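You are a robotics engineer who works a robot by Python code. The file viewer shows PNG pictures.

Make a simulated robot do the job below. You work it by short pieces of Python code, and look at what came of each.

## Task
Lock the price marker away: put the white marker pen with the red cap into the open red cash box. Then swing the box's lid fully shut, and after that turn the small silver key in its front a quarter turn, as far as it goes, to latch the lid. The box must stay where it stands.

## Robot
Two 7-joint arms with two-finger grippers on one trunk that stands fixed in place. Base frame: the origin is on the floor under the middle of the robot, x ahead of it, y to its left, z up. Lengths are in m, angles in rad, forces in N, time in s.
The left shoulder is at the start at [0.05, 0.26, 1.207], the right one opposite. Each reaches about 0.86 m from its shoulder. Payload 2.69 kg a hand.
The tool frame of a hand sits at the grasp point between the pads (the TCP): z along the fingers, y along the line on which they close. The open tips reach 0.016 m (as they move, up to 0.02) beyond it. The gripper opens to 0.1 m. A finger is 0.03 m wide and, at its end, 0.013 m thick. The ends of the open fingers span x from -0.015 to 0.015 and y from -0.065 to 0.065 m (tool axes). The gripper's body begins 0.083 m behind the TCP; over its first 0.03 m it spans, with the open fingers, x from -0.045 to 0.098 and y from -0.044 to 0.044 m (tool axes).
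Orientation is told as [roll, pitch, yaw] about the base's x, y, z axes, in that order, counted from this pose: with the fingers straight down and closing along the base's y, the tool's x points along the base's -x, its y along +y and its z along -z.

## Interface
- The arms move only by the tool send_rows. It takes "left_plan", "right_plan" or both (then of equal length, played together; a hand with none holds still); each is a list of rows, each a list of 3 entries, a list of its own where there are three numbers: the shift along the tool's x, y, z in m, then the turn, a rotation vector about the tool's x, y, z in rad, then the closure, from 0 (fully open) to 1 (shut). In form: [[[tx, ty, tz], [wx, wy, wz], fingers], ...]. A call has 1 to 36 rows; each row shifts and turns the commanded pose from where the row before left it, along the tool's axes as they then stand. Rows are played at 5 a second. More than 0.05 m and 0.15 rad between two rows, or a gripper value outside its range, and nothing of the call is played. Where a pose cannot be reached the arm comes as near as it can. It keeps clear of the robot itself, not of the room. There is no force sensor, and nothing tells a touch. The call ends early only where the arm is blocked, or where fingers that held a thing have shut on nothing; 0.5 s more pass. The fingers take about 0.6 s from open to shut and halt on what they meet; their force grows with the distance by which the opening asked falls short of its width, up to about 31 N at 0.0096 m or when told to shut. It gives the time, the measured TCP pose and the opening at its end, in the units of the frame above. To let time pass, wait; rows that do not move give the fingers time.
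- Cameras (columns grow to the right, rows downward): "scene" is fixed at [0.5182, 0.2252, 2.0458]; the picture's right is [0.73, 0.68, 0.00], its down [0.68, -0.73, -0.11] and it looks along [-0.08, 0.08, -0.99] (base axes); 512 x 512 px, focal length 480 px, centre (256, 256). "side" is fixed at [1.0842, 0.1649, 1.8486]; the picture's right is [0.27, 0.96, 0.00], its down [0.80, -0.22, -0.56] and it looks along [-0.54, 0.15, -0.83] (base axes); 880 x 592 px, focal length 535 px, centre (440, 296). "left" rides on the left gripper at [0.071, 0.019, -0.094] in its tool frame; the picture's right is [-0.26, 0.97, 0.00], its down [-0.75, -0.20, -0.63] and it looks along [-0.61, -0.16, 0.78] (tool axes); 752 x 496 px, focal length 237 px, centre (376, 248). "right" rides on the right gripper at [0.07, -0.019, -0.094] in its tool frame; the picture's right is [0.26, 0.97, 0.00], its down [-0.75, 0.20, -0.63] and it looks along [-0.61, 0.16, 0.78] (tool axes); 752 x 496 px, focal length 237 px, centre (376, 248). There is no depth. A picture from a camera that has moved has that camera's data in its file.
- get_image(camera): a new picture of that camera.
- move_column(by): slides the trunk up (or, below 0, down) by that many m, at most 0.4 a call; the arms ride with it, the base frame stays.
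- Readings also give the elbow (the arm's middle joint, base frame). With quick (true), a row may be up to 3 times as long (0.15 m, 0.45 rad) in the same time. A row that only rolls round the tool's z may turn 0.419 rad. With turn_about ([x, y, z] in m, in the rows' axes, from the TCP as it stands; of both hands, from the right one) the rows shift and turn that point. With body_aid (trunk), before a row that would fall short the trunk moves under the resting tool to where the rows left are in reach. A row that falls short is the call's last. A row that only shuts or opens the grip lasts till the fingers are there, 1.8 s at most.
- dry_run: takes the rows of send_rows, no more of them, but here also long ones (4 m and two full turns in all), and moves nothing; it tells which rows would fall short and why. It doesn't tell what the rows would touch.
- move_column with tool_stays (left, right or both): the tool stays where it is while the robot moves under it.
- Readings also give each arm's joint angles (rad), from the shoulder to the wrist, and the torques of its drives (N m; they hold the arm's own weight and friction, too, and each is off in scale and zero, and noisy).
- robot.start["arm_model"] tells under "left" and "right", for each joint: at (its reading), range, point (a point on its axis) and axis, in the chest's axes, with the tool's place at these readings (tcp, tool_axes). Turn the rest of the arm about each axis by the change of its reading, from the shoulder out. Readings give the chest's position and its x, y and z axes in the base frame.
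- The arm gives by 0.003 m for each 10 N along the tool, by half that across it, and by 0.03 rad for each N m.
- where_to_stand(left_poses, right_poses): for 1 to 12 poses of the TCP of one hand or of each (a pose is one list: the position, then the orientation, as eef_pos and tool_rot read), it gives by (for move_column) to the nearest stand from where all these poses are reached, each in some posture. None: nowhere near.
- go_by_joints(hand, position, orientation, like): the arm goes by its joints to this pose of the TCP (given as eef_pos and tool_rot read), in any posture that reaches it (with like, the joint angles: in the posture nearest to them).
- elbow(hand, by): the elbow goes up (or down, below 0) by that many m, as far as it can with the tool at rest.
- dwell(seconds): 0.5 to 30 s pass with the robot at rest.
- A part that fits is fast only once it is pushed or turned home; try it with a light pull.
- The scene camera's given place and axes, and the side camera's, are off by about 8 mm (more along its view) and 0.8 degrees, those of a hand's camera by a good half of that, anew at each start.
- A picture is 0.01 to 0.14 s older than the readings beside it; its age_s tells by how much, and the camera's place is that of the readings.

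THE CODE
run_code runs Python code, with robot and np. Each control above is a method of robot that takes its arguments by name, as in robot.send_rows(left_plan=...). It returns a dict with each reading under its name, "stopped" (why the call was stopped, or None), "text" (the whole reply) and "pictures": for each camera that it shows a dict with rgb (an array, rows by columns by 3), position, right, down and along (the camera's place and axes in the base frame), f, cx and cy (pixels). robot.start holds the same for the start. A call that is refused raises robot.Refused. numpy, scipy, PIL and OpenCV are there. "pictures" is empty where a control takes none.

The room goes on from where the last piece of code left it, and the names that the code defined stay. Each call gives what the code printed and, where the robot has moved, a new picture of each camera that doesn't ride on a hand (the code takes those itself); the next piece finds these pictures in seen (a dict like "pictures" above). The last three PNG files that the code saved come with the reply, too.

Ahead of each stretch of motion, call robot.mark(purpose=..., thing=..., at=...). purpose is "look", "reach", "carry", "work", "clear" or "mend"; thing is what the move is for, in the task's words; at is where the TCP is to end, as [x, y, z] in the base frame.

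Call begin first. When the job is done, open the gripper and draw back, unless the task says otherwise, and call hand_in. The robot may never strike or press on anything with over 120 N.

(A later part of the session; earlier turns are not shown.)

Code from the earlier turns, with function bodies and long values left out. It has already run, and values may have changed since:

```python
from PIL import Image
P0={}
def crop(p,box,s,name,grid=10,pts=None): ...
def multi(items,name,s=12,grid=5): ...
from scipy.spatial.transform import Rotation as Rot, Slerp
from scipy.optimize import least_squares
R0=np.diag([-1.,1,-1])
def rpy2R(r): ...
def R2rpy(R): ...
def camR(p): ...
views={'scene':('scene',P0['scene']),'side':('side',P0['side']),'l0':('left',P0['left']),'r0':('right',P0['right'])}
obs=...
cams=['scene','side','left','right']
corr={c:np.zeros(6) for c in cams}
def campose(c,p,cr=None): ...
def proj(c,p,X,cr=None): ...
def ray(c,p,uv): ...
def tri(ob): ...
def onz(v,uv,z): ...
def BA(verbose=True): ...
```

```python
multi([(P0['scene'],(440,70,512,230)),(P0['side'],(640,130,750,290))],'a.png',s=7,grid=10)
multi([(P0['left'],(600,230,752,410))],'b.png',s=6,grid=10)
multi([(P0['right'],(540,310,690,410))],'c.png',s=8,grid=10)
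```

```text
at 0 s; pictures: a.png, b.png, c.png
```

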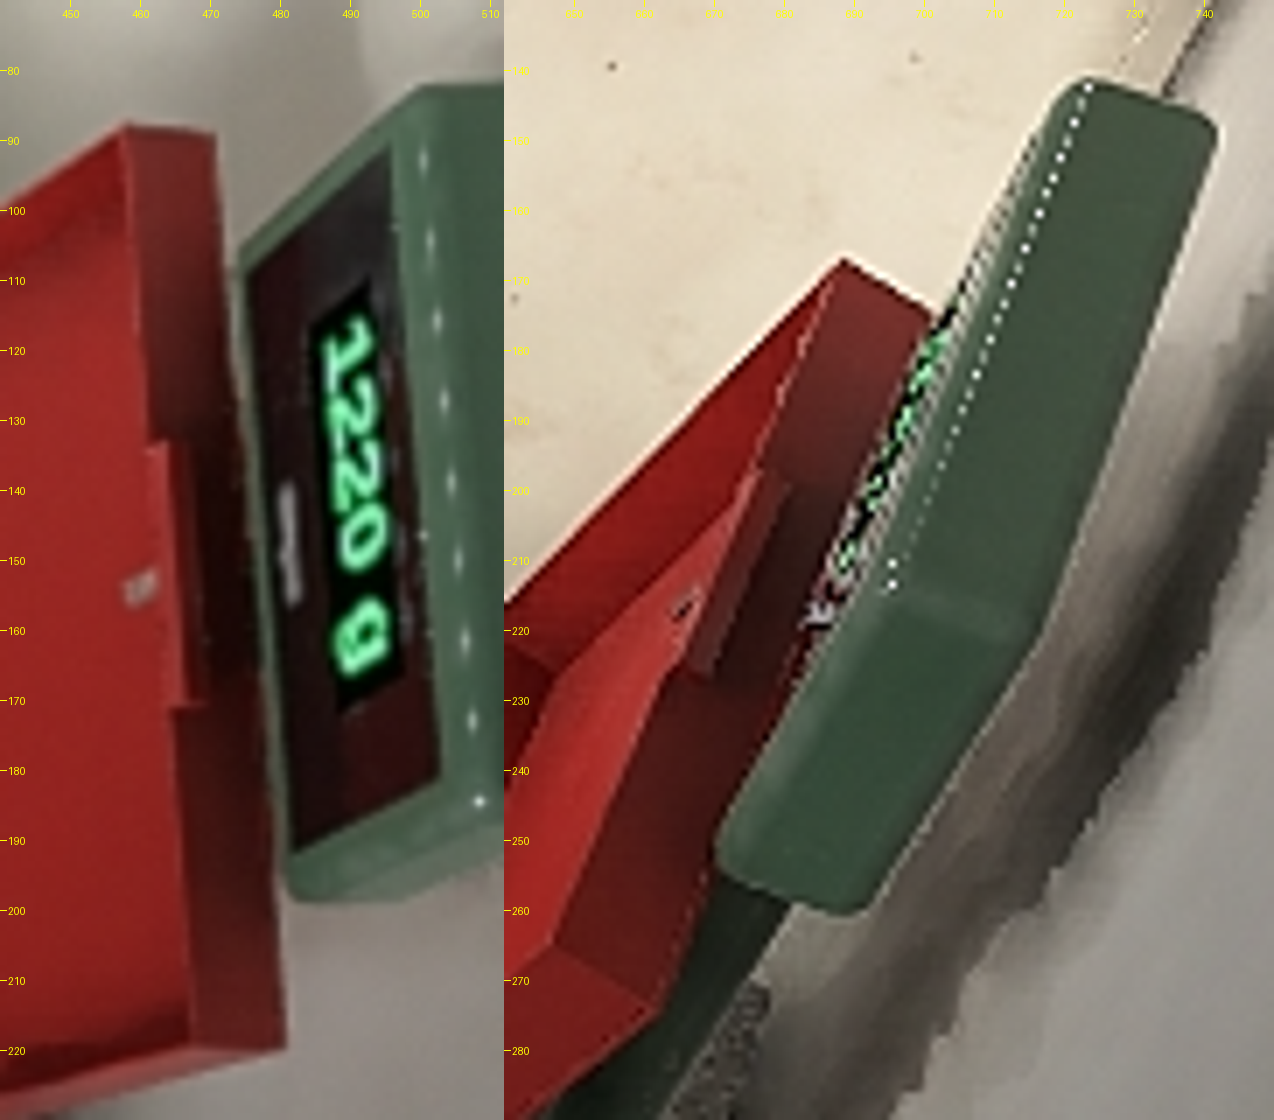

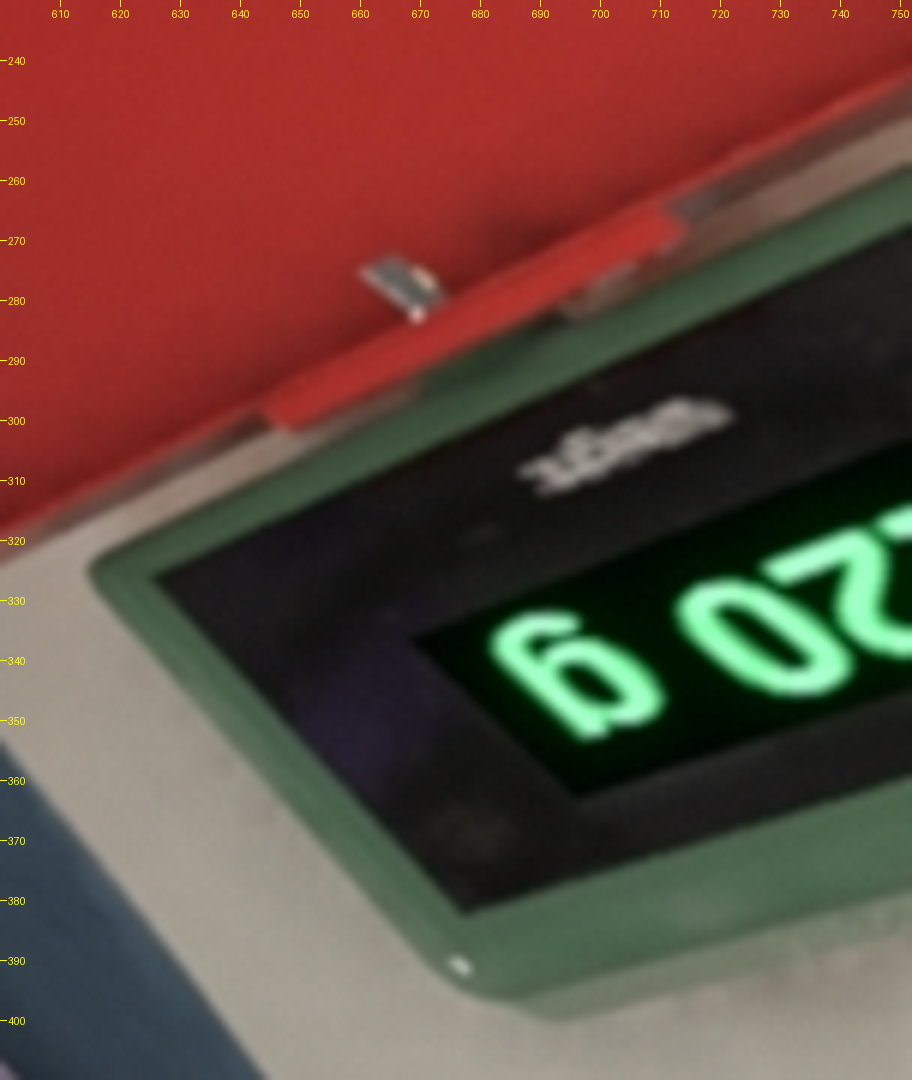

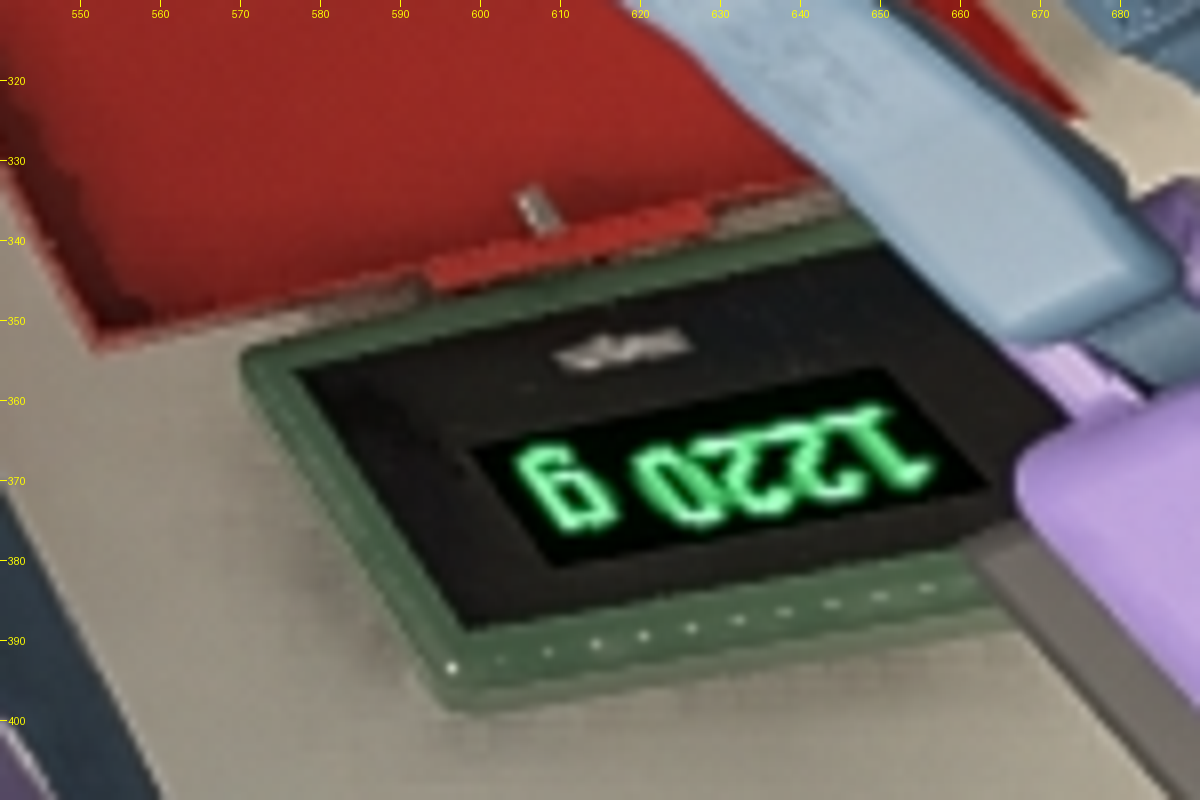

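```python
obs['LRR'].pop('l0')
obs.update({
'scrRb':dict(scene=(481.6,191.6),l0=(625,326.2),r0=(576.6,356.3)),
'scrRt':dict(scene=(502.8,180.8),l0=(677.2,382.4),r0=(598.4,388.8)),
'cntFR':dict(scene=(215.5,499.5),side=(214,502),r0=(283,236)),
'cntFL':dict(side=(455,184),r0=(601,59)),
'plug':dict(scene=(472,331),side=(615,440),l0=(474.3,318),r0=(460.7,328.3)),
})
X=BA(False)
for c in cams: print(c,corr[c])
vv=(X['FL']-X['FR'])+(X['BL']-X['BR'])+(X['LRL']-X['LRR']); vv[2]=0; vv/=np.linalg.norm(vv)
uu=np.array([vv[1],-vv[0],0]); zz=np.array([0,0,1.])
B=np.array([uu,vv,zz]).T; O=(X['FL']+X['FR'])/2; O[2]=0
print('yaw',np.degrees(np.arctan2(uu[1],uu[0])),O)
tob=lambda p:(np.array(p)-O)@B
frb=lambda q:O+B@np.array(q)
for n in X: print(n,X[n],tob(X[n]))
print('scrLb',tob(onz('scene',(475,109),X['scrRb'][2])),'scrLt',tob(onz('scene',(495.7,91.3),X['scrRt'][2])))
# blue frame: floor line & post
for v,uv in [('side',(590,200)),('side',(648,0)),('scene',(297,120)),('scene',(291,0)),('scene',(316,0)),('r0',(604,78)),('r0',(752,90)),('r0',(752,32))]:
    print(v,uv,[tob(onz(v,uv,z)) for z in (0,.5,1.0)])
for v,uv in [('scene',(365,115)),('r0',(602,148)),('r0',(700,190)),('scene',(385,80))]: print(v,uv,tob(onz(v,uv,0)))
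print('shoulder',tob([.05,.26,1.207]))
```

```text
scene [ 0.0021  0.0005 -0.0027 -0.0018  0.0028 -0.008 ]
side [ 0.     -0.0011 -0.0041 -0.0051  0.0046  0.0031]
left [-0.002  -0.0015  0.0057  0.0035  0.003  -0.0028]
right [ 0.0014  0.0013 -0.0025 -0.0004 -0.0026  0.0045]
yaw 44.91094586674849 [0.4495 0.5486 0.    ]
coin1 [0.4624 0.3551 0.8711] [-0.1274 -0.1461  0.8711]
coin2 [0.5192 0.3694 0.8707] [-0.0771 -0.1761  0.8707]
T [0.4564 0.47   0.9345] [-0.0506 -0.0605  0.9345]
FL [0.3619 0.6368 1.0276] [0.0002 0.1243 1.0276]
FR [0.5371 0.4604 1.0287] [-0.0002 -0.1243  1.0287]
BL [0.479  0.7549 1.0278] [0.1666 0.1253 1.0278]
BR [0.6553 0.5786 1.0281] [ 0.1669 -0.124   1.0281]
FRb [0.5375 0.4594 0.9767] [-0.0006 -0.1252  0.9767]
FLb [0.3603 0.6346 0.979 ] [-0.0024  0.1239  0.979 ]
LRL [0.5128 0.7877 1.1934] [0.2136 0.1247 1.1934]
LRR [0.6898 0.6103 1.1948] [ 0.2138 -0.1259  1.1948]
LTL [0.5317 0.8048 1.1881] [0.2391 0.1235 1.1881]
LTR [0.7085 0.6296 1.1876] [ 0.2407 -0.1255  1.1876]
mj [0.8077 0.177  0.8848] [-0.0087 -0.5161  0.8848]
mtail [0.8939 0.1651 0.8835] [ 0.044  -0.5853  0.8835]
mcap [0.7588 0.1836 0.8787] [-0.0386 -0.4768  0.8787]
inkA [0.744  0.4576 0.8778] [ 0.1443 -0.2724  0.8778]
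inkB [0.8207 0.3817 0.8758] [ 0.1451 -0.3803  0.8758]
inkC [0.6429 0.3572 0.8801] [ 0.0019 -0.272   0.8801]
inkD [0.7194 0.2813 0.8811] [ 0.0025 -0.3799  0.8811]
kOL [0.416  0.5324 1.0083] [-0.0351  0.0122  1.0083]
kOR [0.4338 0.5144 1.0098] [-0.0352 -0.0131  1.0098]
kIL [0.4315 0.5468 1.0092] [-0.014   0.0114  1.0092]
kIR [0.4489 0.5296 1.0098] [-0.0138 -0.013   1.0098]
dispRb [0.68   0.6563 1.1979] [ 0.2393 -0.0864  1.1979]
catch [0.6004 0.698  1.186 ] [ 0.2124 -0.0007  1.186 ]
lipL [0.579  0.7264 1.1987] [0.2172 0.0345 1.1987]
lipR [0.6283 0.6766 1.1993] [ 0.217  -0.0355  1.1993]
camElbow [0.4807 0.5398 1.0119] [ 0.0159 -0.0283  1.0119]
camRoot [0.4612 0.5616 1.0094] [0.0174 0.0009 1.0094]
plFR [0.5617 0.436  0.9723] [-0.     -0.159   0.9723]
plFL [0.3362 0.6611 0.9717] [-0.0008  0.1597  0.9717]
scrRb [0.6722 0.6608 1.2053] [ 0.2369 -0.0777  1.2053]
scrRt [0.672  0.6603 1.2804] [ 0.2364 -0.078   1.2804]
cntFR [ 0.7586 -0.1558  0.8643] [-0.2784 -0.717   0.8643]
cntFL [0.1196 0.4816 0.8631] [-0.2809  0.1855  0.8631]
plug [0.8875 0.5117 1.0191] [ 0.2842 -0.3353  1.0191]
scrLb [0.2372 0.0773 1.2053] scrLt [0.2375 0.0757 1.2804]
side (590, 200) [array([-0.0723,  1.1995, -0.    ]), array([-0.0044,  0.6811,  0.5   ]), array([0.0635, 0.1628, 1.    ])]
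side (648, 0) [array([-0.3763,  3.1251,  0.    ]), array([-0.2263,  2.0871,  0.5   ]), array([-0.0764,  1.0491,  1.    ])]
scene (297, 120) [array([0.0344, 0.5548, 0.    ]), array([-0.0173,  0.3514,  0.5   ]), array([-0.0691,  0.148 ,  1.    ])]
scene (291, 0) [array([0.0275, 1.1257, 0.    ]), array([-0.0225,  0.783 ,  0.5   ]), array([-0.0726,  0.4402,  1.    ])]
scene (316, 0) [array([0.1419, 1.123 , 0.    ]), array([0.0639, 0.7809, 0.5   ]), array([-0.014 ,  0.4388,  1.    ])]
r0 (604, 78) [array([0.143 , 0.7501, 0.    ]), array([-0.0792,  0.4262,  0.5   ]), array([-0.3015,  0.1023,  1.    ])]
r0 (752, 90) [array([0.5952, 1.4261, 0.    ]), array([0.2217, 0.8761, 0.5   ]), array([-0.1518,  0.3261,  1.    ])]
r0 (752, 32) [array([0.2858, 1.344 , 0.    ]), array([0.0158, 0.8214, 0.5   ]), array([-0.2542,  0.2989,  1.    ])]
scene (365, 115) [0.3378 0.5703 0.    ]
r0 (602, 148) [0.5402 0.7473 0.    ]
r0 (700, 190) [1.1927 1.3267 0.    ]
scene (385, 80) [0.4361 0.7314 0.    ]
shoulder [-0.4867  0.0777  1.207 ]
at 0 s; pictures: none, as the robot has not moved
```

```python
multi([(P0['right'],(440,210,540,320)),(P0['right'],(215,160,295,280))],'a.png',s=8,grid=10)
multi([(P0['left'],(465,160,555,290)),(P0['left'],(225,215,305,325))],'b.png',s=8,grid=10)
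multi([(P0['right'],(570,255,752,440)),(P0['side'],(395,0,495,125))],'c.png',s=5,grid=10)
for uv in [(462,492),(446,240)]: print(tob(onz('scene',uv,.869)))
```

```text
[ 0.2992 -0.716   0.869 ]
[ 0.304  -0.1181  0.869 ]
at 0 s; pictures: a.png, b.png, c.png
```

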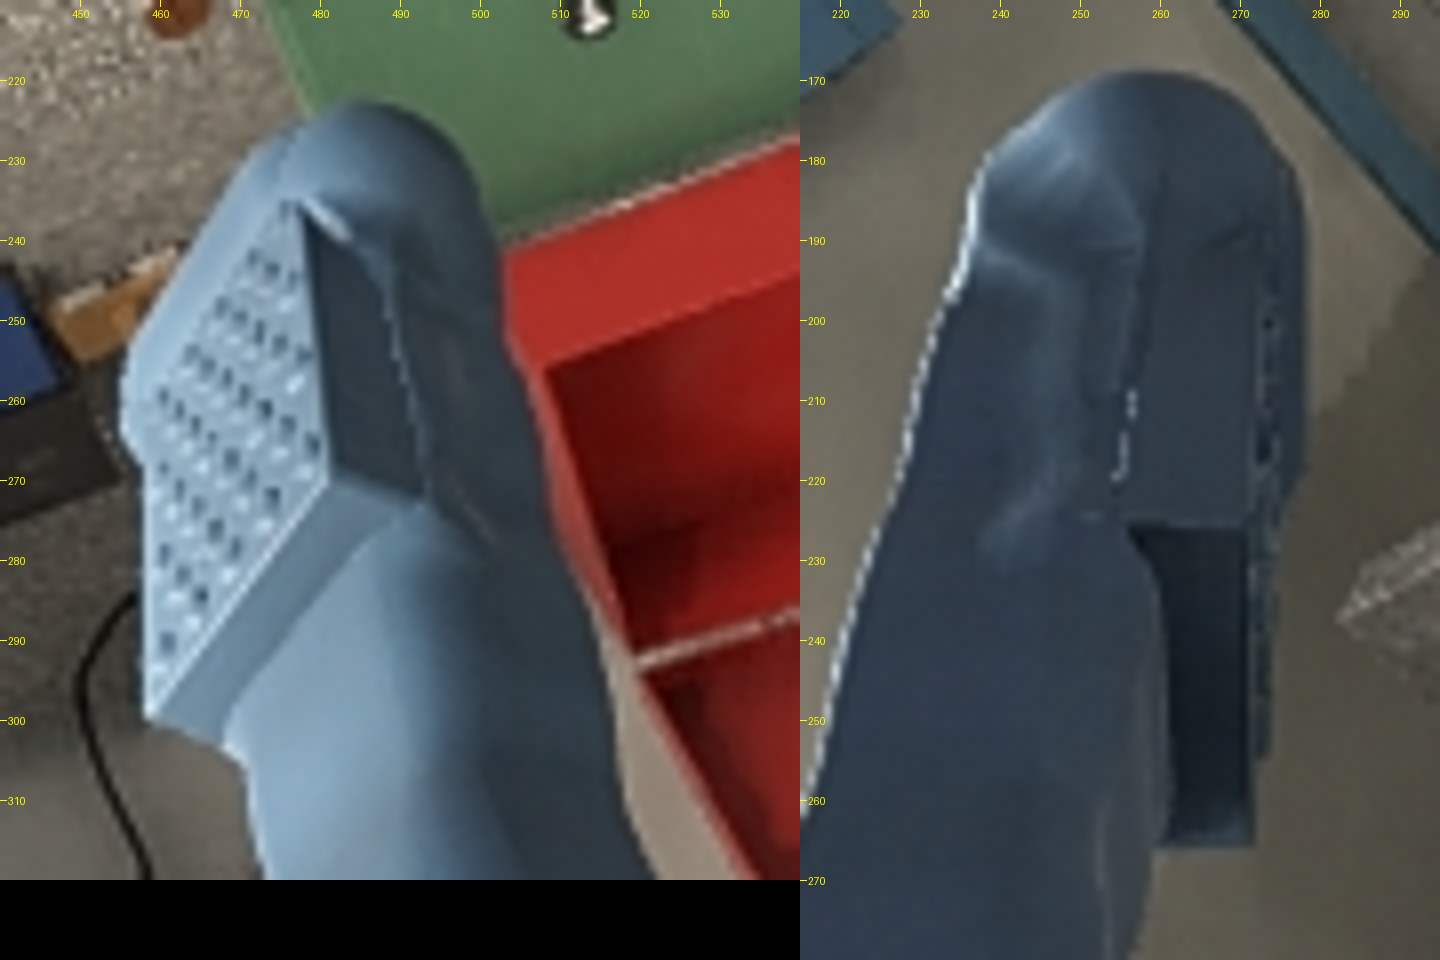

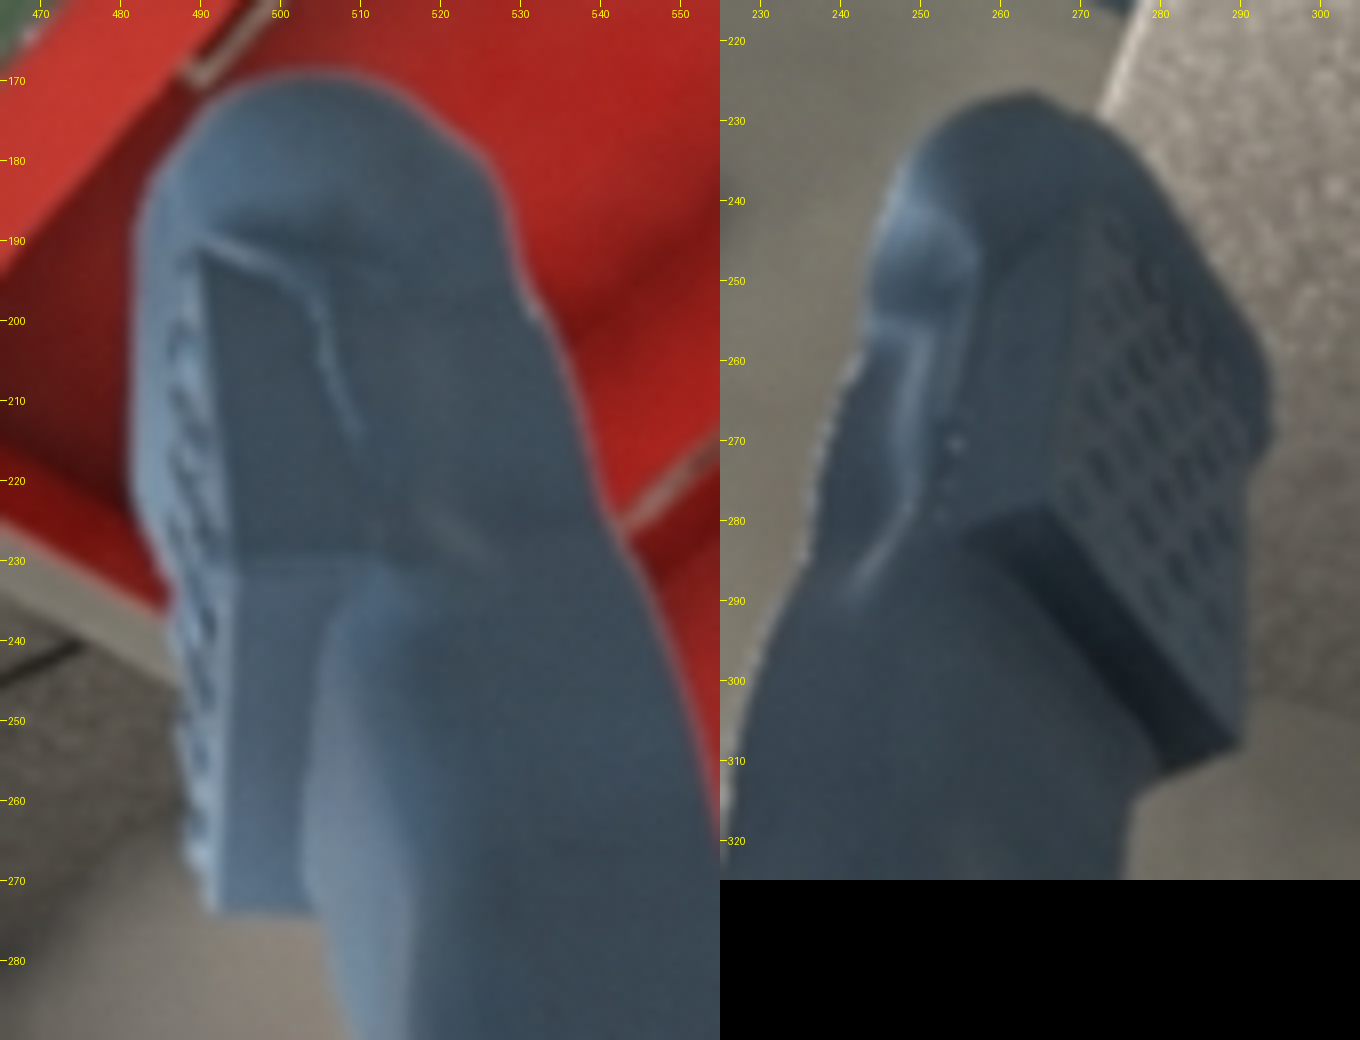

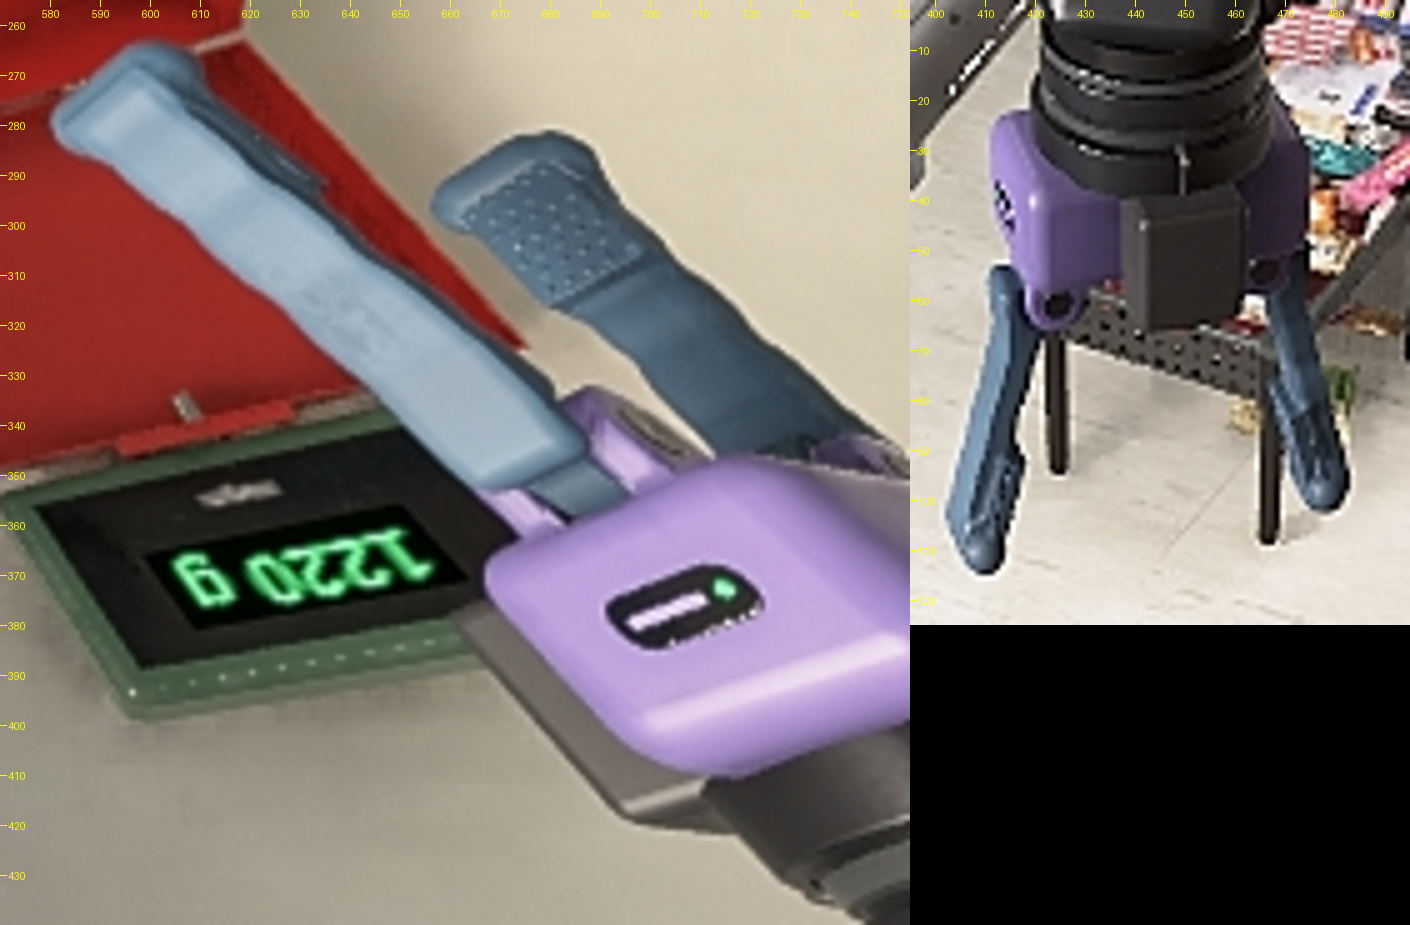

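```python
S=robot.start
tool={'l0':(np.array(S['left_eef_pos']),rpy2R(S['left_tool_rot'])),'r0':(np.array(S['right_eef_pos']),rpy2R(S['right_tool_rot']))}
def ray_t(v,uv):
    o,d=ray(*views[v],uv); p,R=tool[v]; return R.T@(o-p),R.T@d
def tri_t(ob):
    A=np.zeros((3,3));b=np.zeros(3)
    for v,uv in ob.items():
        o,d=ray_t(v,uv); M=np.eye(3)-np.outer(d,d);A+=M;b+=M@o
    return np.linalg.solve(A,b)
fobs={'A+':dict(r0=(476.5,235),l0=(489.7,190)),'B+':dict(r0=(481,270),l0=(494.5,230.5)),'C+':dict(r0=(458.3,299.5),l0=(492,274)),
'A-':dict(l0=(271,240),r0=(273,188.5)),'B-':dict(l0=(266,278),r0=(271,225.5)),'C-':dict(l0=(290.3,308.3),r0=(271.5,265.8)),
'P+':dict(r0=(521,415),l0=(552,427)),'P-':dict(r0=(232,386),l0=(213,450)),
'S+':dict(r0=(486,237),l0=(505,186)),'S-':dict(r0=(258,186),l0=(262,242))}
for n,o in fobs.items(): print(n,tri_t(o))
sv={c:corr[c].copy() for c in cams}
for c in cams: corr[c]=np.zeros(6)
print('uncorrected')
for n,o in fobs.items(): print(n,tri_t(o))
for v in tool: print(v,ray_t(v,(376,248)))
corr.update(sv)
AM=S['arm_model']['left']
q_at=np.array(AM['at']);rng=np.array(AM['range']);pts=np.array(AM['point']);axs=np.array(AM['axis']);axs/=np.linalg.norm(axs,axis=1)[:,None]
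def fk(q,cz=1.2075,full=False):
    R=np.eye(3);t=np.zeros(3);J=[];Ax=[]
    for i in range(7):
        J.append(R@pts[i]+t);Ax.append(R@axs[i])
        Ri=Rot.from_rotvec(axs[i]*(q[i]-q_at[i])).as_matrix()
        t=t+R@(pts[i]-Ri@pts[i]);R=R@Ri
    c=np.array([0,0,cz])
    p=R@np.array(AM['tcp'])+t+c;Rt=R@np.array(AM['tool_axes']).T
    return (p,Rt,np.array(J)+c,np.array(Ax)) if full else (p,Rt)
print(fk(q_at,full=True))
for e in (0.035,.2,.4,.6,.8):
    q=q_at.copy();q[3]=e;J=fk(q,full=True)[2];print(e,np.linalg.norm(J[5]-J[1]))
```

```text
A+ [0.0087 0.0568 0.0149]
B+ [ 0.0094  0.0471 -0.0166]
C+ [-0.0124  0.0465 -0.0176]
A- [ 0.0152 -0.0511  0.0034]
B- [ 0.0154 -0.0429 -0.0241]
C- [-0.0053 -0.0432 -0.0237]
P+ [ 0.013   0.0335 -0.0763]
P- [ 0.0179 -0.0321 -0.0774]
S+ [0.007  0.0651 0.0182]
S- [ 0.013  -0.0588  0.0068]
uncorrected
A+ [-0.0032  0.0682  0.0348]
B+ [-0.0021  0.0564 -0.0032]
C+ [-0.0245  0.0537 -0.0078]
A- [ 0.0168 -0.0501 -0.0003]
B- [ 0.0174 -0.042  -0.0276]
C- [-0.0036 -0.0425 -0.0264]
P+ [ 0.0072  0.0375 -0.076 ]
P- [ 0.0201 -0.0314 -0.0795]
S+ [-0.006   0.0791  0.0401]
S- [ 0.0154 -0.0569  0.0018]
l0 (array([ 0.072 ,  0.0189, -0.0956]), array([-0.6068, -0.1597,  0.7786]))
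r0 (array([ 0.0695, -0.0198, -0.0919]), array([-0.609 ,  0.1622,  0.7764]))
(array([0.3637, 0.3767, 1.3104]), array([[-1.    ,  0.0003, -0.0032],
       [ 0.0003,  1.    ,  0.0008],
       [ 0.0032,  0.0008, -1.    ]]), array([[0.05  , 0.1914, 1.2075],
       [0.05  , 0.26  , 1.2075],
       [0.0535, 0.3337, 1.2736],
       [0.0796, 0.4991, 1.4339],
       [0.1729, 0.4693, 1.4696],
       [0.3644, 0.3765, 1.5154],
       [0.3642, 0.3765, 1.4604]]), array([[ 0.    , -1.    ,  0.    ],
       [ 0.9986,  0.    , -0.0529],
       [-0.0353, -0.7441, -0.6672],
       [ 0.4458,  0.5858, -0.6769],
       [-0.8798,  0.4262, -0.2105],
       [-0.4362, -0.8999,  0.0007],
       [ 0.0032, -0.0008,  1.    ]]))
0.035 0.6505758590438172
0.2 0.6507272008354585
0.4 0.6449797325543916
0.6 0.6327894262928399
0.8 0.6142781776871986
at 0 s; pictures: none, as the robot has not moved
```

```python
def fpts(g):
    ax,ay,az,bx,by,bz,px,py,pz=g
    return {'A+':(ax,ay,az),'A-':(ax,-ay,az),'B+':(bx,by,bz),'B-':(bx,-by,bz),'C+':(-bx,by,bz),'C-':(-bx,-by,bz),'P+':(px,py,pz),'P-':(px,-py,pz)}
g0=np.array([.011,.053,.008,.011,.045,-.02,.015,.033,-.077])
vcorr={}
def BA(verbose=True,show=None):
    global g0
    names=[n for n in obs if len(obs[n])>1]; X0=np.array([tri(obs[n]) for n in names])
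    hv=[v for v in views if views[v][0] in('left','right')]
    n0=33+6*len(hv)
    def f(x):
        cr={c:x[6*i:6*i+6] for i,c in enumerate(cams)}; X=x[n0:].reshape(-1,3); r=[]
        vc={v:x[33+6*i:39+6*i] for i,v in enumerate(hv)}
        for v in views:
            idx=[i for i,n in enumerate(names) if v in obs[n]]
            if not idx: continue
            c,p=views[v]
            r+=list(((proj(c,p,X[idx],cr[c]+vc.get(v,0)).reshape(-1,2)-np.array([obs[names[i]][v] for i in idx]))/0.5).ravel())
        F=fpts(x[24:33])
        for n,o in fobs.items():
            if n in F:
                for v,uv in o.items():
                    c,p=views[v]; r+=list((proj(c,p,tool[v][0]+tool[v][1]@np.array(F[n]),cr[c])-uv)/(1.5 if n[0] in 'AP' else .7))
        for c in cams:
            s=np.array([.005,.005,.009,.008,.008,.008])*(1 if c in('scene','side') else .55)
            r+=list(cr[c]/s)
        for v in hv: r+=list(vc[v]/np.array([.0005]*3+[.0015]*3))
        return np.array(r)
    s=least_squares(f,np.concatenate([corr[c] for c in cams]+[g0,np.zeros(6*len(hv)),X0.ravel()]),loss='soft_l1',f_scale=2,x_scale=0.01)
    for i,c in enumerate(cams): corr[c]=s.x[6*i:6*i+6]
    for i,v in enumerate(hv): vcorr[v]=s.x[33+6*i:39+6*i]
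    g0=s.x[24:33]
    X=dict(zip(names,s.x[n0:].reshape(-1,3)))
    C=np.linalg.inv(s.jac.T@s.jac); sd=np.sqrt(np.diag(C))[n0:].reshape(-1,3)
    if verbose:
        for c in cams: print(c,corr[c])
        print('g',g0)
        for n,e in zip(names,sd):
            if show is None or n in show: print(n,X[n],tob(X[n]),e,{v:round(float(np.linalg.norm(proj(*views[v],X[n],corr[views[v][0]]+vcorr.get(v,0))-uv)),1) for v,uv in obs[n].items()})
    return X
obs.pop('cntFR');obs.pop('cntFL');obs.pop('plug')
X=BA()
for n,o in fobs.items(): print(n,tri_t(o))
```

```text
scene [ 0.0041 -0.0009 -0.0063 -0.0056  0.0014 -0.0053]
side [ 0.      0.0021 -0.0089 -0.0062  0.004   0.0063]
left [-0.0008 -0.0016  0.0079  0.0019 -0.0005 -0.0029]
right [ 0.0017  0.0011 -0.004  -0.0004 -0.0074  0.0032]
g [ 0.0105  0.0549  0.0113  0.011   0.0458 -0.0186  0.0134  0.0338 -0.076 ]
coin1 [0.4648 0.3537 0.8668] [-0.1268 -0.1488  0.8668] [0.0028 0.0015 0.0037] {'scene': 0.1, 'side': 0.1, 'l0': 0.1, 'r0': 0.1}
coin2 [0.5219 0.3679 0.8663] [-0.0762 -0.1791  0.8663] [0.0028 0.0016 0.0037] {'scene': 0.1, 'side': 0.1, 'l0': 0.1, 'r0': 0.2}
T [0.4589 0.4694 0.9302] [-0.0492 -0.0627  0.9302] [0.0027 0.0017 0.0035] {'scene': 0.1, 'side': 0.1, 'l0': 0.0, 'r0': 0.1}
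FL [0.3642 0.6377 1.0232] [0.0025 0.1233 1.0232] [0.0029 0.0023 0.0034] {'scene': 0.4, 'side': 0.3, 'l0': 0.2, 'r0': 0.3}
FR [0.54   0.4599 1.025 ] [ 0.0015 -0.1267  1.025 ] [0.0025 0.0016 0.0032] {'scene': 0.3, 'side': 0.5, 'l0': 0.2, 'r0': 0.5}
BL [0.4823 0.7564 1.023 ] [0.1699 0.124  1.023 ] [0.0027 0.0029 0.0034] {'scene': 0.4, 'side': 0.4, 'l0': 0.5, 'r0': 0.6}
BR [0.6592 0.5785 1.0241] [ 0.1696 -0.1268  1.0241] [0.0025 0.0022 0.0034] {'scene': 0.4, 'side': 0.3, 'r0': 0.0}
FRb [0.5405 0.4588 0.9727] [ 0.001  -0.1278  0.9727] [0.0026 0.0017 0.0034] {'scene': 0.7, 'side': 0.3, 'l0': 0.2}
FLb [0.3626 0.6353 0.9742] [-0.0003  0.1228  0.9742] [0.003  0.003  0.0044] {'l0': 0.0, 'r0': 0.0}
LRL [0.5161 0.7899 1.1895] [0.2176 0.1239 1.1895] [0.0025 0.0029 0.0032] {'scene': 0.1, 'side': 0.1, 'r0': 0.1}
LRR [0.6938 0.6111 1.1916] [ 0.2172 -0.1283  1.1916] [0.0023 0.0023 0.0032] {'scene': 1.0, 'side': 0.5, 'r0': 0.8}
LTL [0.5352 0.807  1.1842] [0.2431 0.1225 1.1842] [0.0027 0.0033 0.0036] {'scene': 0.5, 'side': 0.5}
LTR [0.7127 0.6304 1.1843] [ 0.2442 -0.1279  1.1843] [0.0023 0.0025 0.0034] {'scene': 0.0, 'side': 0.0}
mj [0.8118 0.1737 0.8814] [-0.0081 -0.5213  0.8814] [0.0028 0.0017 0.0038] {'scene': 0.2, 'side': 0.2, 'l0': 0.5, 'r0': 0.7}
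mtail [0.8985 0.1615 0.8803] [ 0.0447 -0.5911  0.8803] [0.0029 0.0019 0.0039] {'scene': 0.2, 'side': 0.1, 'l0': 0.2, 'r0': 0.1}
mcap [0.7626 0.1805 0.8752] [-0.0381 -0.4817  0.8752] [0.0027 0.0017 0.0038] {'scene': 0.2, 'side': 0.1, 'l0': 0.2, 'r0': 0.2}
inkA [0.7484 0.4561 0.8734] [ 0.1464 -0.2765  0.8734] [0.0027 0.0021 0.0038] {'scene': 0.3, 'side': 0.4, 'l0': 0.5, 'r0': 0.6}
inkB [0.8254 0.3795 0.8717] [ 0.1469 -0.3851  0.8717] [0.0027 0.002  0.0039] {'scene': 0.1, 'side': 0.4, 'l0': 0.2, 'r0': 1.0}
inkC [0.6463 0.3555 0.876 ] [ 0.0031 -0.2757  0.876 ] [0.0027 0.0017 0.0037] {'scene': 0.3, 'side': 0.4, 'l0': 0.2, 'r0': 1.1}
inkD [0.7232 0.2789 0.8773] [ 0.0034 -0.3843  0.8773] [0.0027 0.0016 0.0038] {'scene': 0.2, 'side': 0.2, 'l0': 0.5, 'r0': 0.7}
kOL [0.4184 0.5325 1.0043] [-0.0334  0.0106  1.0043] [0.0027 0.0019 0.0033] {'scene': 0.2, 'side': 0.6, 'l0': 0.6, 'r0': 0.2}
kOR [0.4362 0.5144 1.0058] [-0.0335 -0.0148  1.0058] [0.0027 0.0017 0.0033] {'scene': 0.3, 'side': 0.3, 'l0': 0.2, 'r0': 0.3}
kIL [0.434  0.5469 1.005 ] [-0.0121  0.0098  1.005 ] [0.0027 0.0019 0.0033] {'scene': 0.2, 'side': 0.1, 'l0': 0.0, 'r0': 0.1}
kIR [0.4514 0.5297 1.0057] [-0.012  -0.0147  1.0057] [0.0027 0.0019 0.0033] {'scene': 0.2, 'side': 0.8, 'l0': 0.7, 'r0': 0.1}
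dispRb [0.684  0.6573 1.1946] [ 0.2429 -0.0886  1.1946] [0.0023 0.0023 0.0031] {'side': 0.9, 'l0': 0.8, 'r0': 0.9, 'scene': 0.8}
catch [0.6041 0.6993 1.1825] [ 0.2159 -0.0024  1.1825] [0.0024 0.0025 0.003 ] {'scene': 0.2, 'side': 1.2, 'l0': 0.6, 'r0': 0.4}
lipL [0.5826 0.728  1.195 ] [0.2209 0.0331 1.195 ] [0.0024 0.0026 0.003 ] {'scene': 0.2, 'side': 0.2, 'l0': 0.1, 'r0': 0.1}
lipR [0.632  0.6778 1.1958] [ 0.2205 -0.0373  1.1958] [0.0023 0.0024 0.003 ] {'scene': 0.5, 'side': 0.2, 'l0': 0.2, 'r0': 0.2}
camElbow [0.4835 0.5398 1.0078] [ 0.0179 -0.0302  1.0078] [0.0026 0.0019 0.0034] {'scene': 0.2, 'side': 0.3, 'l0': 0.0}
camRoot [0.4639 0.5618 1.0053] [ 0.0195 -0.0008  1.0053] [0.0027 0.002  0.0034] {'scene': 0.1, 'side': 0.2, 'l0': 0.1}
plFR [0.5648 0.4351 0.9684] [ 0.0015 -0.1617  0.9684] [0.0026 0.0016 0.0034] {'scene': 0.2, 'side': 0.1, 'l0': 0.2}
plFL [0.3384 0.6621 0.9668] [0.0015 0.1588 0.9668] [0.003  0.0028 0.0042] {'scene': 0.3, 'l0': 0.4, 'r0': 0.6}
scrRb [0.6762 0.6619 1.2019] [ 0.2406 -0.0798  1.2019] [0.0024 0.0024 0.0031] {'scene': 0.1, 'l0': 0.2, 'r0': 0.3}
scrRt [0.676  0.6616 1.2775] [ 0.2402 -0.0798  1.2775] [0.0023 0.0023 0.003 ] {'scene': 0.2, 'l0': 0.2, 'r0': 0.5}
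A+ [0.0096 0.0557 0.0131]
B+ [ 0.0107  0.0461 -0.0182]
C+ [-0.0113  0.0459 -0.0185]
A- [ 0.0111 -0.0544  0.0102]
B- [ 0.0112 -0.0456 -0.019 ]
C- [-0.0106 -0.0457 -0.0189]
P+ [ 0.0137  0.0337 -0.0761]
P- [ 0.0134 -0.0339 -0.0759]
S+ [0.0083 0.0635 0.0157]
S- [ 0.0085 -0.063   0.0143]
at 0 s; pictures: none, as the robot has not moved
```

```python
def setframe():
    global vv,uu,B,O
    vv=(X['FL']-X['FR'])+(X['BL']-X['BR'])+(X['LRL']-X['LRR']); vv[2]=0; vv/=np.linalg.norm(vv)
    uu=np.array([vv[1],-vv[0],0]); B=np.array([uu,vv,zz]).T; O=(X['FL']+X['FR'])/2; O[2]=0
setframe()
def Rzx(z,x):
    z=np.array(z,float);z/=np.linalg.norm(z);x=np.array(x,float);x=x-z*(x@z);x/=np.linalg.norm(x);return np.array([x,np.cross(z,x),z]).T
def Rhp(h,p):  # heading deg (base), pitch from straight down deg, camera on top
    h,p=np.radians([h,p]);d=np.array([np.cos(h),np.sin(h),0]);return Rzx(d*np.sin(p)-zz*np.cos(p),d*np.cos(p)+zz*np.sin(p))
YAW=np.degrees(np.arctan2(uu[1],uu[0]))
def Rlid(th,a,dn=0):
    th,a,dn=np.radians([th,a,dn]); z=B@np.array([np.sin(a)*np.cos(dn),-np.cos(a)*np.cos(dn),-np.sin(dn)]); n=B@np.array([np.sin(th),0,np.cos(th)])
    y=-(n-z*(n@z)); y/=np.linalg.norm(y); return np.array([np.cross(y,z),y,z]).T
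def swivel(J):
    a=J[5]-J[1];a/=np.linalg.norm(a);e=J[3]-J[1];e=e-a*(e@a);l=np.cross(zz,a);l/=np.linalg.norm(l);up=np.cross(a,l);return np.arctan2(e@up,e@l)
def ik(p,R,q0,cz=1.2075,sw=None,w=0.002):
    def f(q):
        P,Q,J,_=fk(q,cz,True)
        r=list(P-p)+list(0.2*Rot.from_matrix(Q@R.T).as_rotvec())+list(w*(q-q0))
        if sw is not None: r.append(0.03*(swivel(J)-sw))
        return r
    s=least_squares(f,np.clip(q0,rng[:,0]+.011,rng[:,1]-.011),bounds=(rng[:,0]+.01,rng[:,1]-.01))
    return s.x,np.linalg.norm(s.fun[:6])
print('sw0',swivel(fk(q_at,full=True)[2]))
HU,HZ=0.170,1.024
def lidpt(th,r,n,v):
    t=np.radians(th);return frb([HU-r*np.cos(t)+n*np.sin(t),v,HZ+r*np.sin(t)+n*np.cos(t)])
keyposes=[('pick',np.array([.815,.173,.888]),Rhp(-8,45)),('place',frb([.095,-.01,.995]),Rhp(YAW-75,45)),
('lid105',lidpt(105,.14,.013,.115),Rlid(105,35)),('lid60',lidpt(60,.14,.013,.115),Rlid(60,35)),('lid10',lidpt(10,.14,.013,.115),Rlid(10,35)),
('prekey',frb([-.08,0,1.005]),Rzx(uu,-vv)),('key0',frb([-.03,0,1.005]),Rzx(uu,-vv)),('key90',frb([-.03,0,1.005]),Rzx(uu,zz))]
print(Rlid(105,35),Rhp(YAW-55,90))
for cz in (1.2075,1.11):
  for sw in (0.6,0,-0.6):
    print('cz',cz,'sw',sw)
    q=np.array([1.5,.5,-.7,.6,-.7,.8,0])
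    for n,p,R in keyposes:
        q,e=ik(p,R,q,cz,sw);print('  ',n,np.round(q,2),round(e,4),np.round(fk(q,cz,True)[2][3],2))
r=robot.where_to_stand(left_poses=[list(p)+list(R2rpy(R)) for n,p,R in keyposes]);print(r['text'])
```

```text
sw0 0.4053276822363897
[[ 0.0551 -0.1685  0.9842]
 [ 0.306  -0.9354 -0.1773]
 [ 0.9504  0.3109  0.    ]] [[ 0.     -0.1773  0.9842]
 [-0.     -0.9842 -0.1773]
 [ 1.      0.     -0.    ]]
cz 1.2075 sw 0.6
   pick [ 1.38  0.01 -2.19  0.29 -1.17  0.44  0.21] 0.0001 [0.37 0.25 1.13]
   place [ 2.2   1.41 -2.56  1.22 -0.58  0.82 -1.21] 0.0017 [0.11 0.58 1.23]
   lid105 [ 2.02  1.37 -2.56  0.66  0.65  1.02 -1.55] 0.0009 [0.12 0.58 1.23]
   lid60 [ 0.61  1.89 -1.16  1.38  0.85  0.82 -2.81] 0.0001 [0.01 0.58 1.28]
   lid10 [ 2.23  2.2  -2.19  1.63 -0.38  0.62 -2.99] 0.0074 [-0.09  0.54  1.09]
   prekey [ 1.68  1.32 -2.56  2.31 -0.42 -1.9  -2.48] 0.0003 [0.14 0.58 1.2 ]
   key0 [ 1.76  1.35 -2.56  2.19 -0.38 -1.73 -2.48] 0.0005 [0.13 0.58 1.21]
   key90 [ 1.76  1.36 -2.56  2.19 -0.38 -1.73 -0.91] 0.0004 [0.13 0.58 1.21]
cz 1.2075 sw 0
   pick [ 1.3   0.04 -1.6   0.29 -1.78  0.53  0.23] 0.0001 [0.37 0.25 1.12]
   place [ 0.75  1.45 -0.83  1.24 -0.98  0.95 -1.02] 0.0002 [0.1  0.59 1.18]
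   lid105 [ 0.98  1.42 -1.    0.68  0.02  0.95 -1.35] 0.0001 [0.11 0.58 1.18]
   lid60 [ 1.83  1.87 -1.89  1.38  0.05  0.66 -2.32] 0.0001 [-0.03  0.58  1.18]
   lid10 [ 2.29  2.23 -2.21  1.63 -0.42  0.64 -2.99] 0.0026 [-0.08  0.53  1.07]
   prekey [-0.21  1.29 -0.49  2.32 -0.68 -1.67 -2.86] 0.0003 [0.05 0.57 1.1 ]
   key0 [-0.22  1.27 -0.36  2.19 -0.62 -1.51 -2.87] 0.0 [0.05 0.57 1.1 ]
   key90 [-0.23  1.26 -0.35  2.19 -0.62 -1.5  -1.31] 0.0 [0.04 0.57 1.1 ]
cz 1.2075 sw -0.6
   pick [ 1.22  0.02 -1.01  0.29 -2.3   0.6   0.16] 0.0001 [0.36 0.25 1.1 ]
   place [ 0.31  1.11  0.1   1.24 -1.54  1.29 -0.9 ] 0.0001 [0.11 0.56 1.08]
   lid105 [ 0.57  1.25 -0.03  0.68 -0.67  1.02 -1.12] 0.0001 [0.12 0.57 1.13]
   lid60 [-0.42  1.07  0.91  1.38 -0.83  0.82 -1.78] 0.0001 [0.   0.56 1.07]
   lid10 [-0.57  0.78  0.94  1.62 -0.84  0.78 -2.73] 0.0 [-0.06  0.5   1.01]
   prekey [-0.4   1.11 -0.23  2.31 -0.77 -1.53 -2.99] 0.0033 [0.01 0.55 1.06]
   key0 [-0.33  1.1  -0.16  2.18 -0.7  -1.4  -2.99] 0.0032 [0.02 0.55 1.06]
   key90 [-0.36  0.75  0.07  2.19 -0.78 -1.15 -1.73] 0.0 [-0.02  0.48  0.97]
cz 1.11 sw 0.6
   pick [ 1.63  0.15 -2.18  0.64 -1.38  0.53  0.48] 0.0001 [0.38 0.29 1.12]
   place [ 2.48  1.42 -2.56  1.23 -0.8   1.03 -0.98] 0.0036 [0.1  0.58 1.15]
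   lid105 [ 2.3   1.34 -2.56  0.59  0.32  1.02 -1.28] 0.0052 [0.13 0.58 1.16]
   lid60 [ 0.46  2.04 -0.94  1.38  0.81  0.81 -2.61] 0.0001 [-0.    0.56  1.24]
   lid10 [ 1.77  2.1  -1.78  1.71 -0.11  0.55 -2.99] 0.0051 [-0.1   0.55  1.08]
   prekey [-0.52  1.95 -0.11  2.5  -0.14 -1.84 -2.46] 0.0003 [0.13 0.57 1.2 ]
   key0 [-0.45  1.94 -0.14  2.36 -0.12 -1.67 -2.47] 0.0 [0.12 0.57 1.21]
   key90 [-0.45  1.94 -0.14  2.36 -0.13 -1.67 -0.9 ] 0.0 [0.12 0.57 1.21]
cz 1.11 sw 0
   pick [ 1.45  0.21 -1.58  0.64 -1.93  0.72  0.45] 0.0001 [0.37 0.31 1.07]
   place [ 1.92  1.49 -1.87  1.26 -0.97  1.08 -0.9 ] 0.0001 [0.1  0.59 1.12]
   lid105 [ 2.08  1.43 -2.04  0.68 -0.04  0.95 -1.17] 0.0 [0.11 0.58 1.13]
   lid60 [ 1.39  1.87 -1.34  1.39 -0.05  0.66 -2.07] 0.0 [-0.03  0.58  1.13]
   lid10 [ 1.84  2.11 -1.82  1.71 -0.14  0.56 -2.99] 0.0007 [-0.1   0.55  1.06]
   prekey [ 2.09  1.61 -2.56  2.5  -0.35 -1.73 -2.88] 0.0011 [0.06 0.59 1.1 ]
   key0 [ 2.16  1.62 -2.56  2.36 -0.31 -1.57 -2.89] 0.0011 [0.05 0.59 1.09]
   key90 [ 2.16  1.62 -2.56  2.36 -0.31 -1.57 -1.32] 0.0011 [0.05 0.59 1.09]
cz 1.11 sw -0.6
   pick [ 1.27  0.16 -0.98  0.64 -2.39  0.87  0.31] 0.0001 [0.37 0.29 1.02]
   place [ 0.53  1.24 -0.02  1.26 -1.48  1.4  -0.78] 0.0001 [0.12 0.57 1.03]
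   lid105 [ 0.98  1.36 -0.39  0.68 -0.72  1.02 -0.94] 0.0001 [0.13 0.58 1.08]
   lid60 [-0.52  1.22  1.09  1.39 -0.89  0.84 -1.56] 0.0001 [0.01 0.58 1.02]
   lid10 [-0.67  0.9   1.14  1.71 -0.92  0.76 -2.45] 0.0 [-0.06  0.53  0.95]
   prekey [-0.53  1.4   0.11  2.5  -0.42 -1.69 -2.99] 0.0033 [0.04 0.59 1.05]
   key0 [-0.5   1.4   0.15  2.35 -0.37 -1.53 -2.99] 0.0033 [0.04 0.59 1.05]
   key90 [-0.27  0.86  0.2   2.36 -0.49 -1.3  -1.96] 0.0 [0.01 0.51 0.9 ]
solution.py:74: UserWarning: Gimbal lock detected. Setting third angle to zero since it is not possible to uniquely determine all angles.
by: None
at 0 s; pictures: scene, side
```

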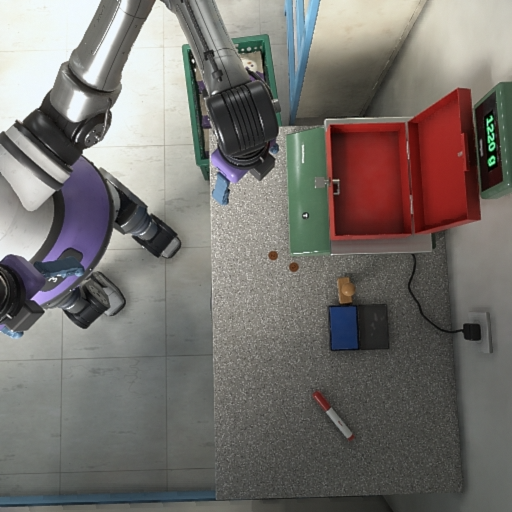

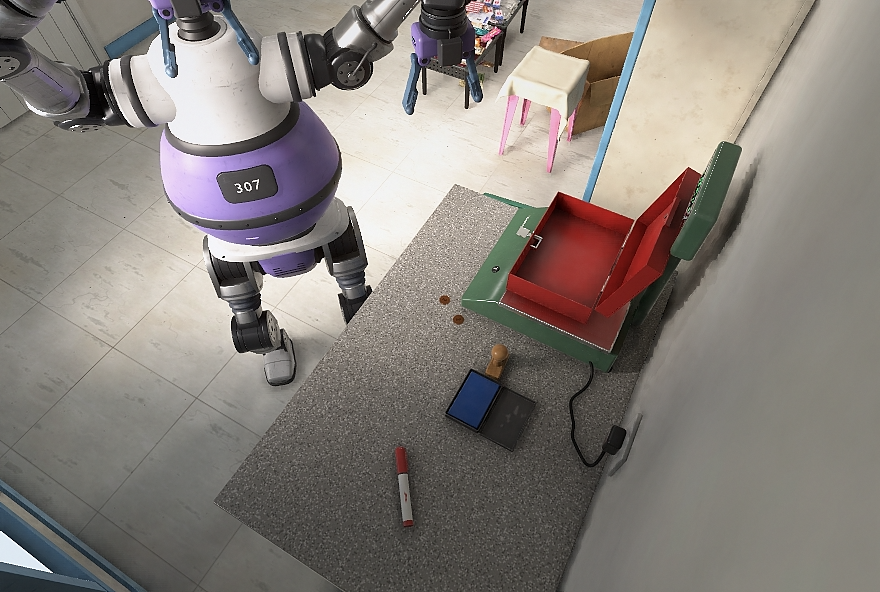

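```python
import warnings; warnings.filterwarnings('ignore')
for n,p,R in keyposes+[('pick48',np.array([.82,.172,.888]),Rhp(-8,48)),('pick52',np.array([.82,.172,.888]),Rhp(-8,52))]:
    r=robot.where_to_stand(left_poses=[list(p)+list(R2rpy(R))]);print(n,R2rpy(R),np.abs(rpy2R(R2rpy(R))-R).max()<1e-6,r['text'])
def rows_from(p0,R0_,poses):
    rows=[];p,R=np.array(p0),R0_
    for P,Q,g in poses:
        rows.append([[float(a) for a in R.T@(P-p)],[float(a) for a in Rot.from_matrix(R.T@Q).as_rotvec()],float(g)]);p,R=P,Q
    return rows
pS,RS=tool['l0']
Rm=Rot.from_rotvec([0,0,-1.6]).as_matrix()@RS
r=robot.dry_run(left_plan=rows_from(pS,RS,[(np.array([.55,.3,1.15]),Rot.from_rotvec([0,-.4,0]).as_matrix()@Rm,0),(np.array([.76,.18,.97]),Rhp(-8,48),0),(np.array([.82,.172,.888]),Rhp(-8,48),0)]))
print({k:v for k,v in r.items() if k!='pictures'})
Rm=Rot.from_rotvec([0,0,1.5]).as_matrix()@RS
r=robot.dry_run(left_plan=rows_from(pS,RS,[(np.array([.55,.3,1.15]),Rot.from_rotvec([0,-.4,0]).as_matrix()@Rm,0),(np.array([.76,.18,.97]),Rhp(-8,48),0),(np.array([.82,.172,.888]),Rhp(-8,48),0)]))
print({k:v for k,v in r.items() if k!='pictures'})
```

```text
pick [0.     0.7854 3.002 ] True by: None
place [0.     0.7854 2.6143] True by: 0.0
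lid105 [ 1.5708  1.2547 -1.7491] True by: None
lid60 [-1.5708  0.9568  1.3925] True by: 0.0
lid10 [-1.5708  0.1434  1.3925] True by: 0.0
prekey [-1.5708  0.      2.3525] True by: 0.0
key0 [-1.5708  0.      2.3525] True by: 0.0
key90 [2.3599 1.5708 0.    ] True by: 0.0
pick48 [0.     0.8378 3.002 ] True by: None
pick52 [0.     0.9076 3.002 ] True by: -0.2
{'stopped': None, 'text': 'left hand would fall short: row 2, 3 (row 2: joint 1, 2 at its end (1 is at the shoulder); short by 0.127 m and 0.698 rad; another posture of the arm reaches the last pose; with body_aid the robot looks for a place from which the rows are in reach)', 'left hand would fall short': 'row 2, 3 (row 2: joint 1, 2 at its end (1 is at the shoulder); short by 0.127 m and 0.698 rad; another posture of the arm reaches the last pose; with body_aid the robot looks for a place from which the rows are in reach)'}
{'stopped': None, 'text': 'left hand would fall short: row 2, 3 (row 2: joint 2, 7 at its end (1 is at the shoulder); short by 0.162 m and 0.838 rad; another posture of the arm reaches the last pose; with body_aid the robot looks for a place from which the rows are in reach)', 'left hand would fall short': 'row 2, 3 (row 2: joint 2, 7 at its end (1 is at the shoulder); short by 0.162 m and 0.838 rad; another posture of the arm reaches the last pose; with body_aid the robot looks for a place from which the rows are in reach)'}
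at 0 s; pictures: scene, side
```

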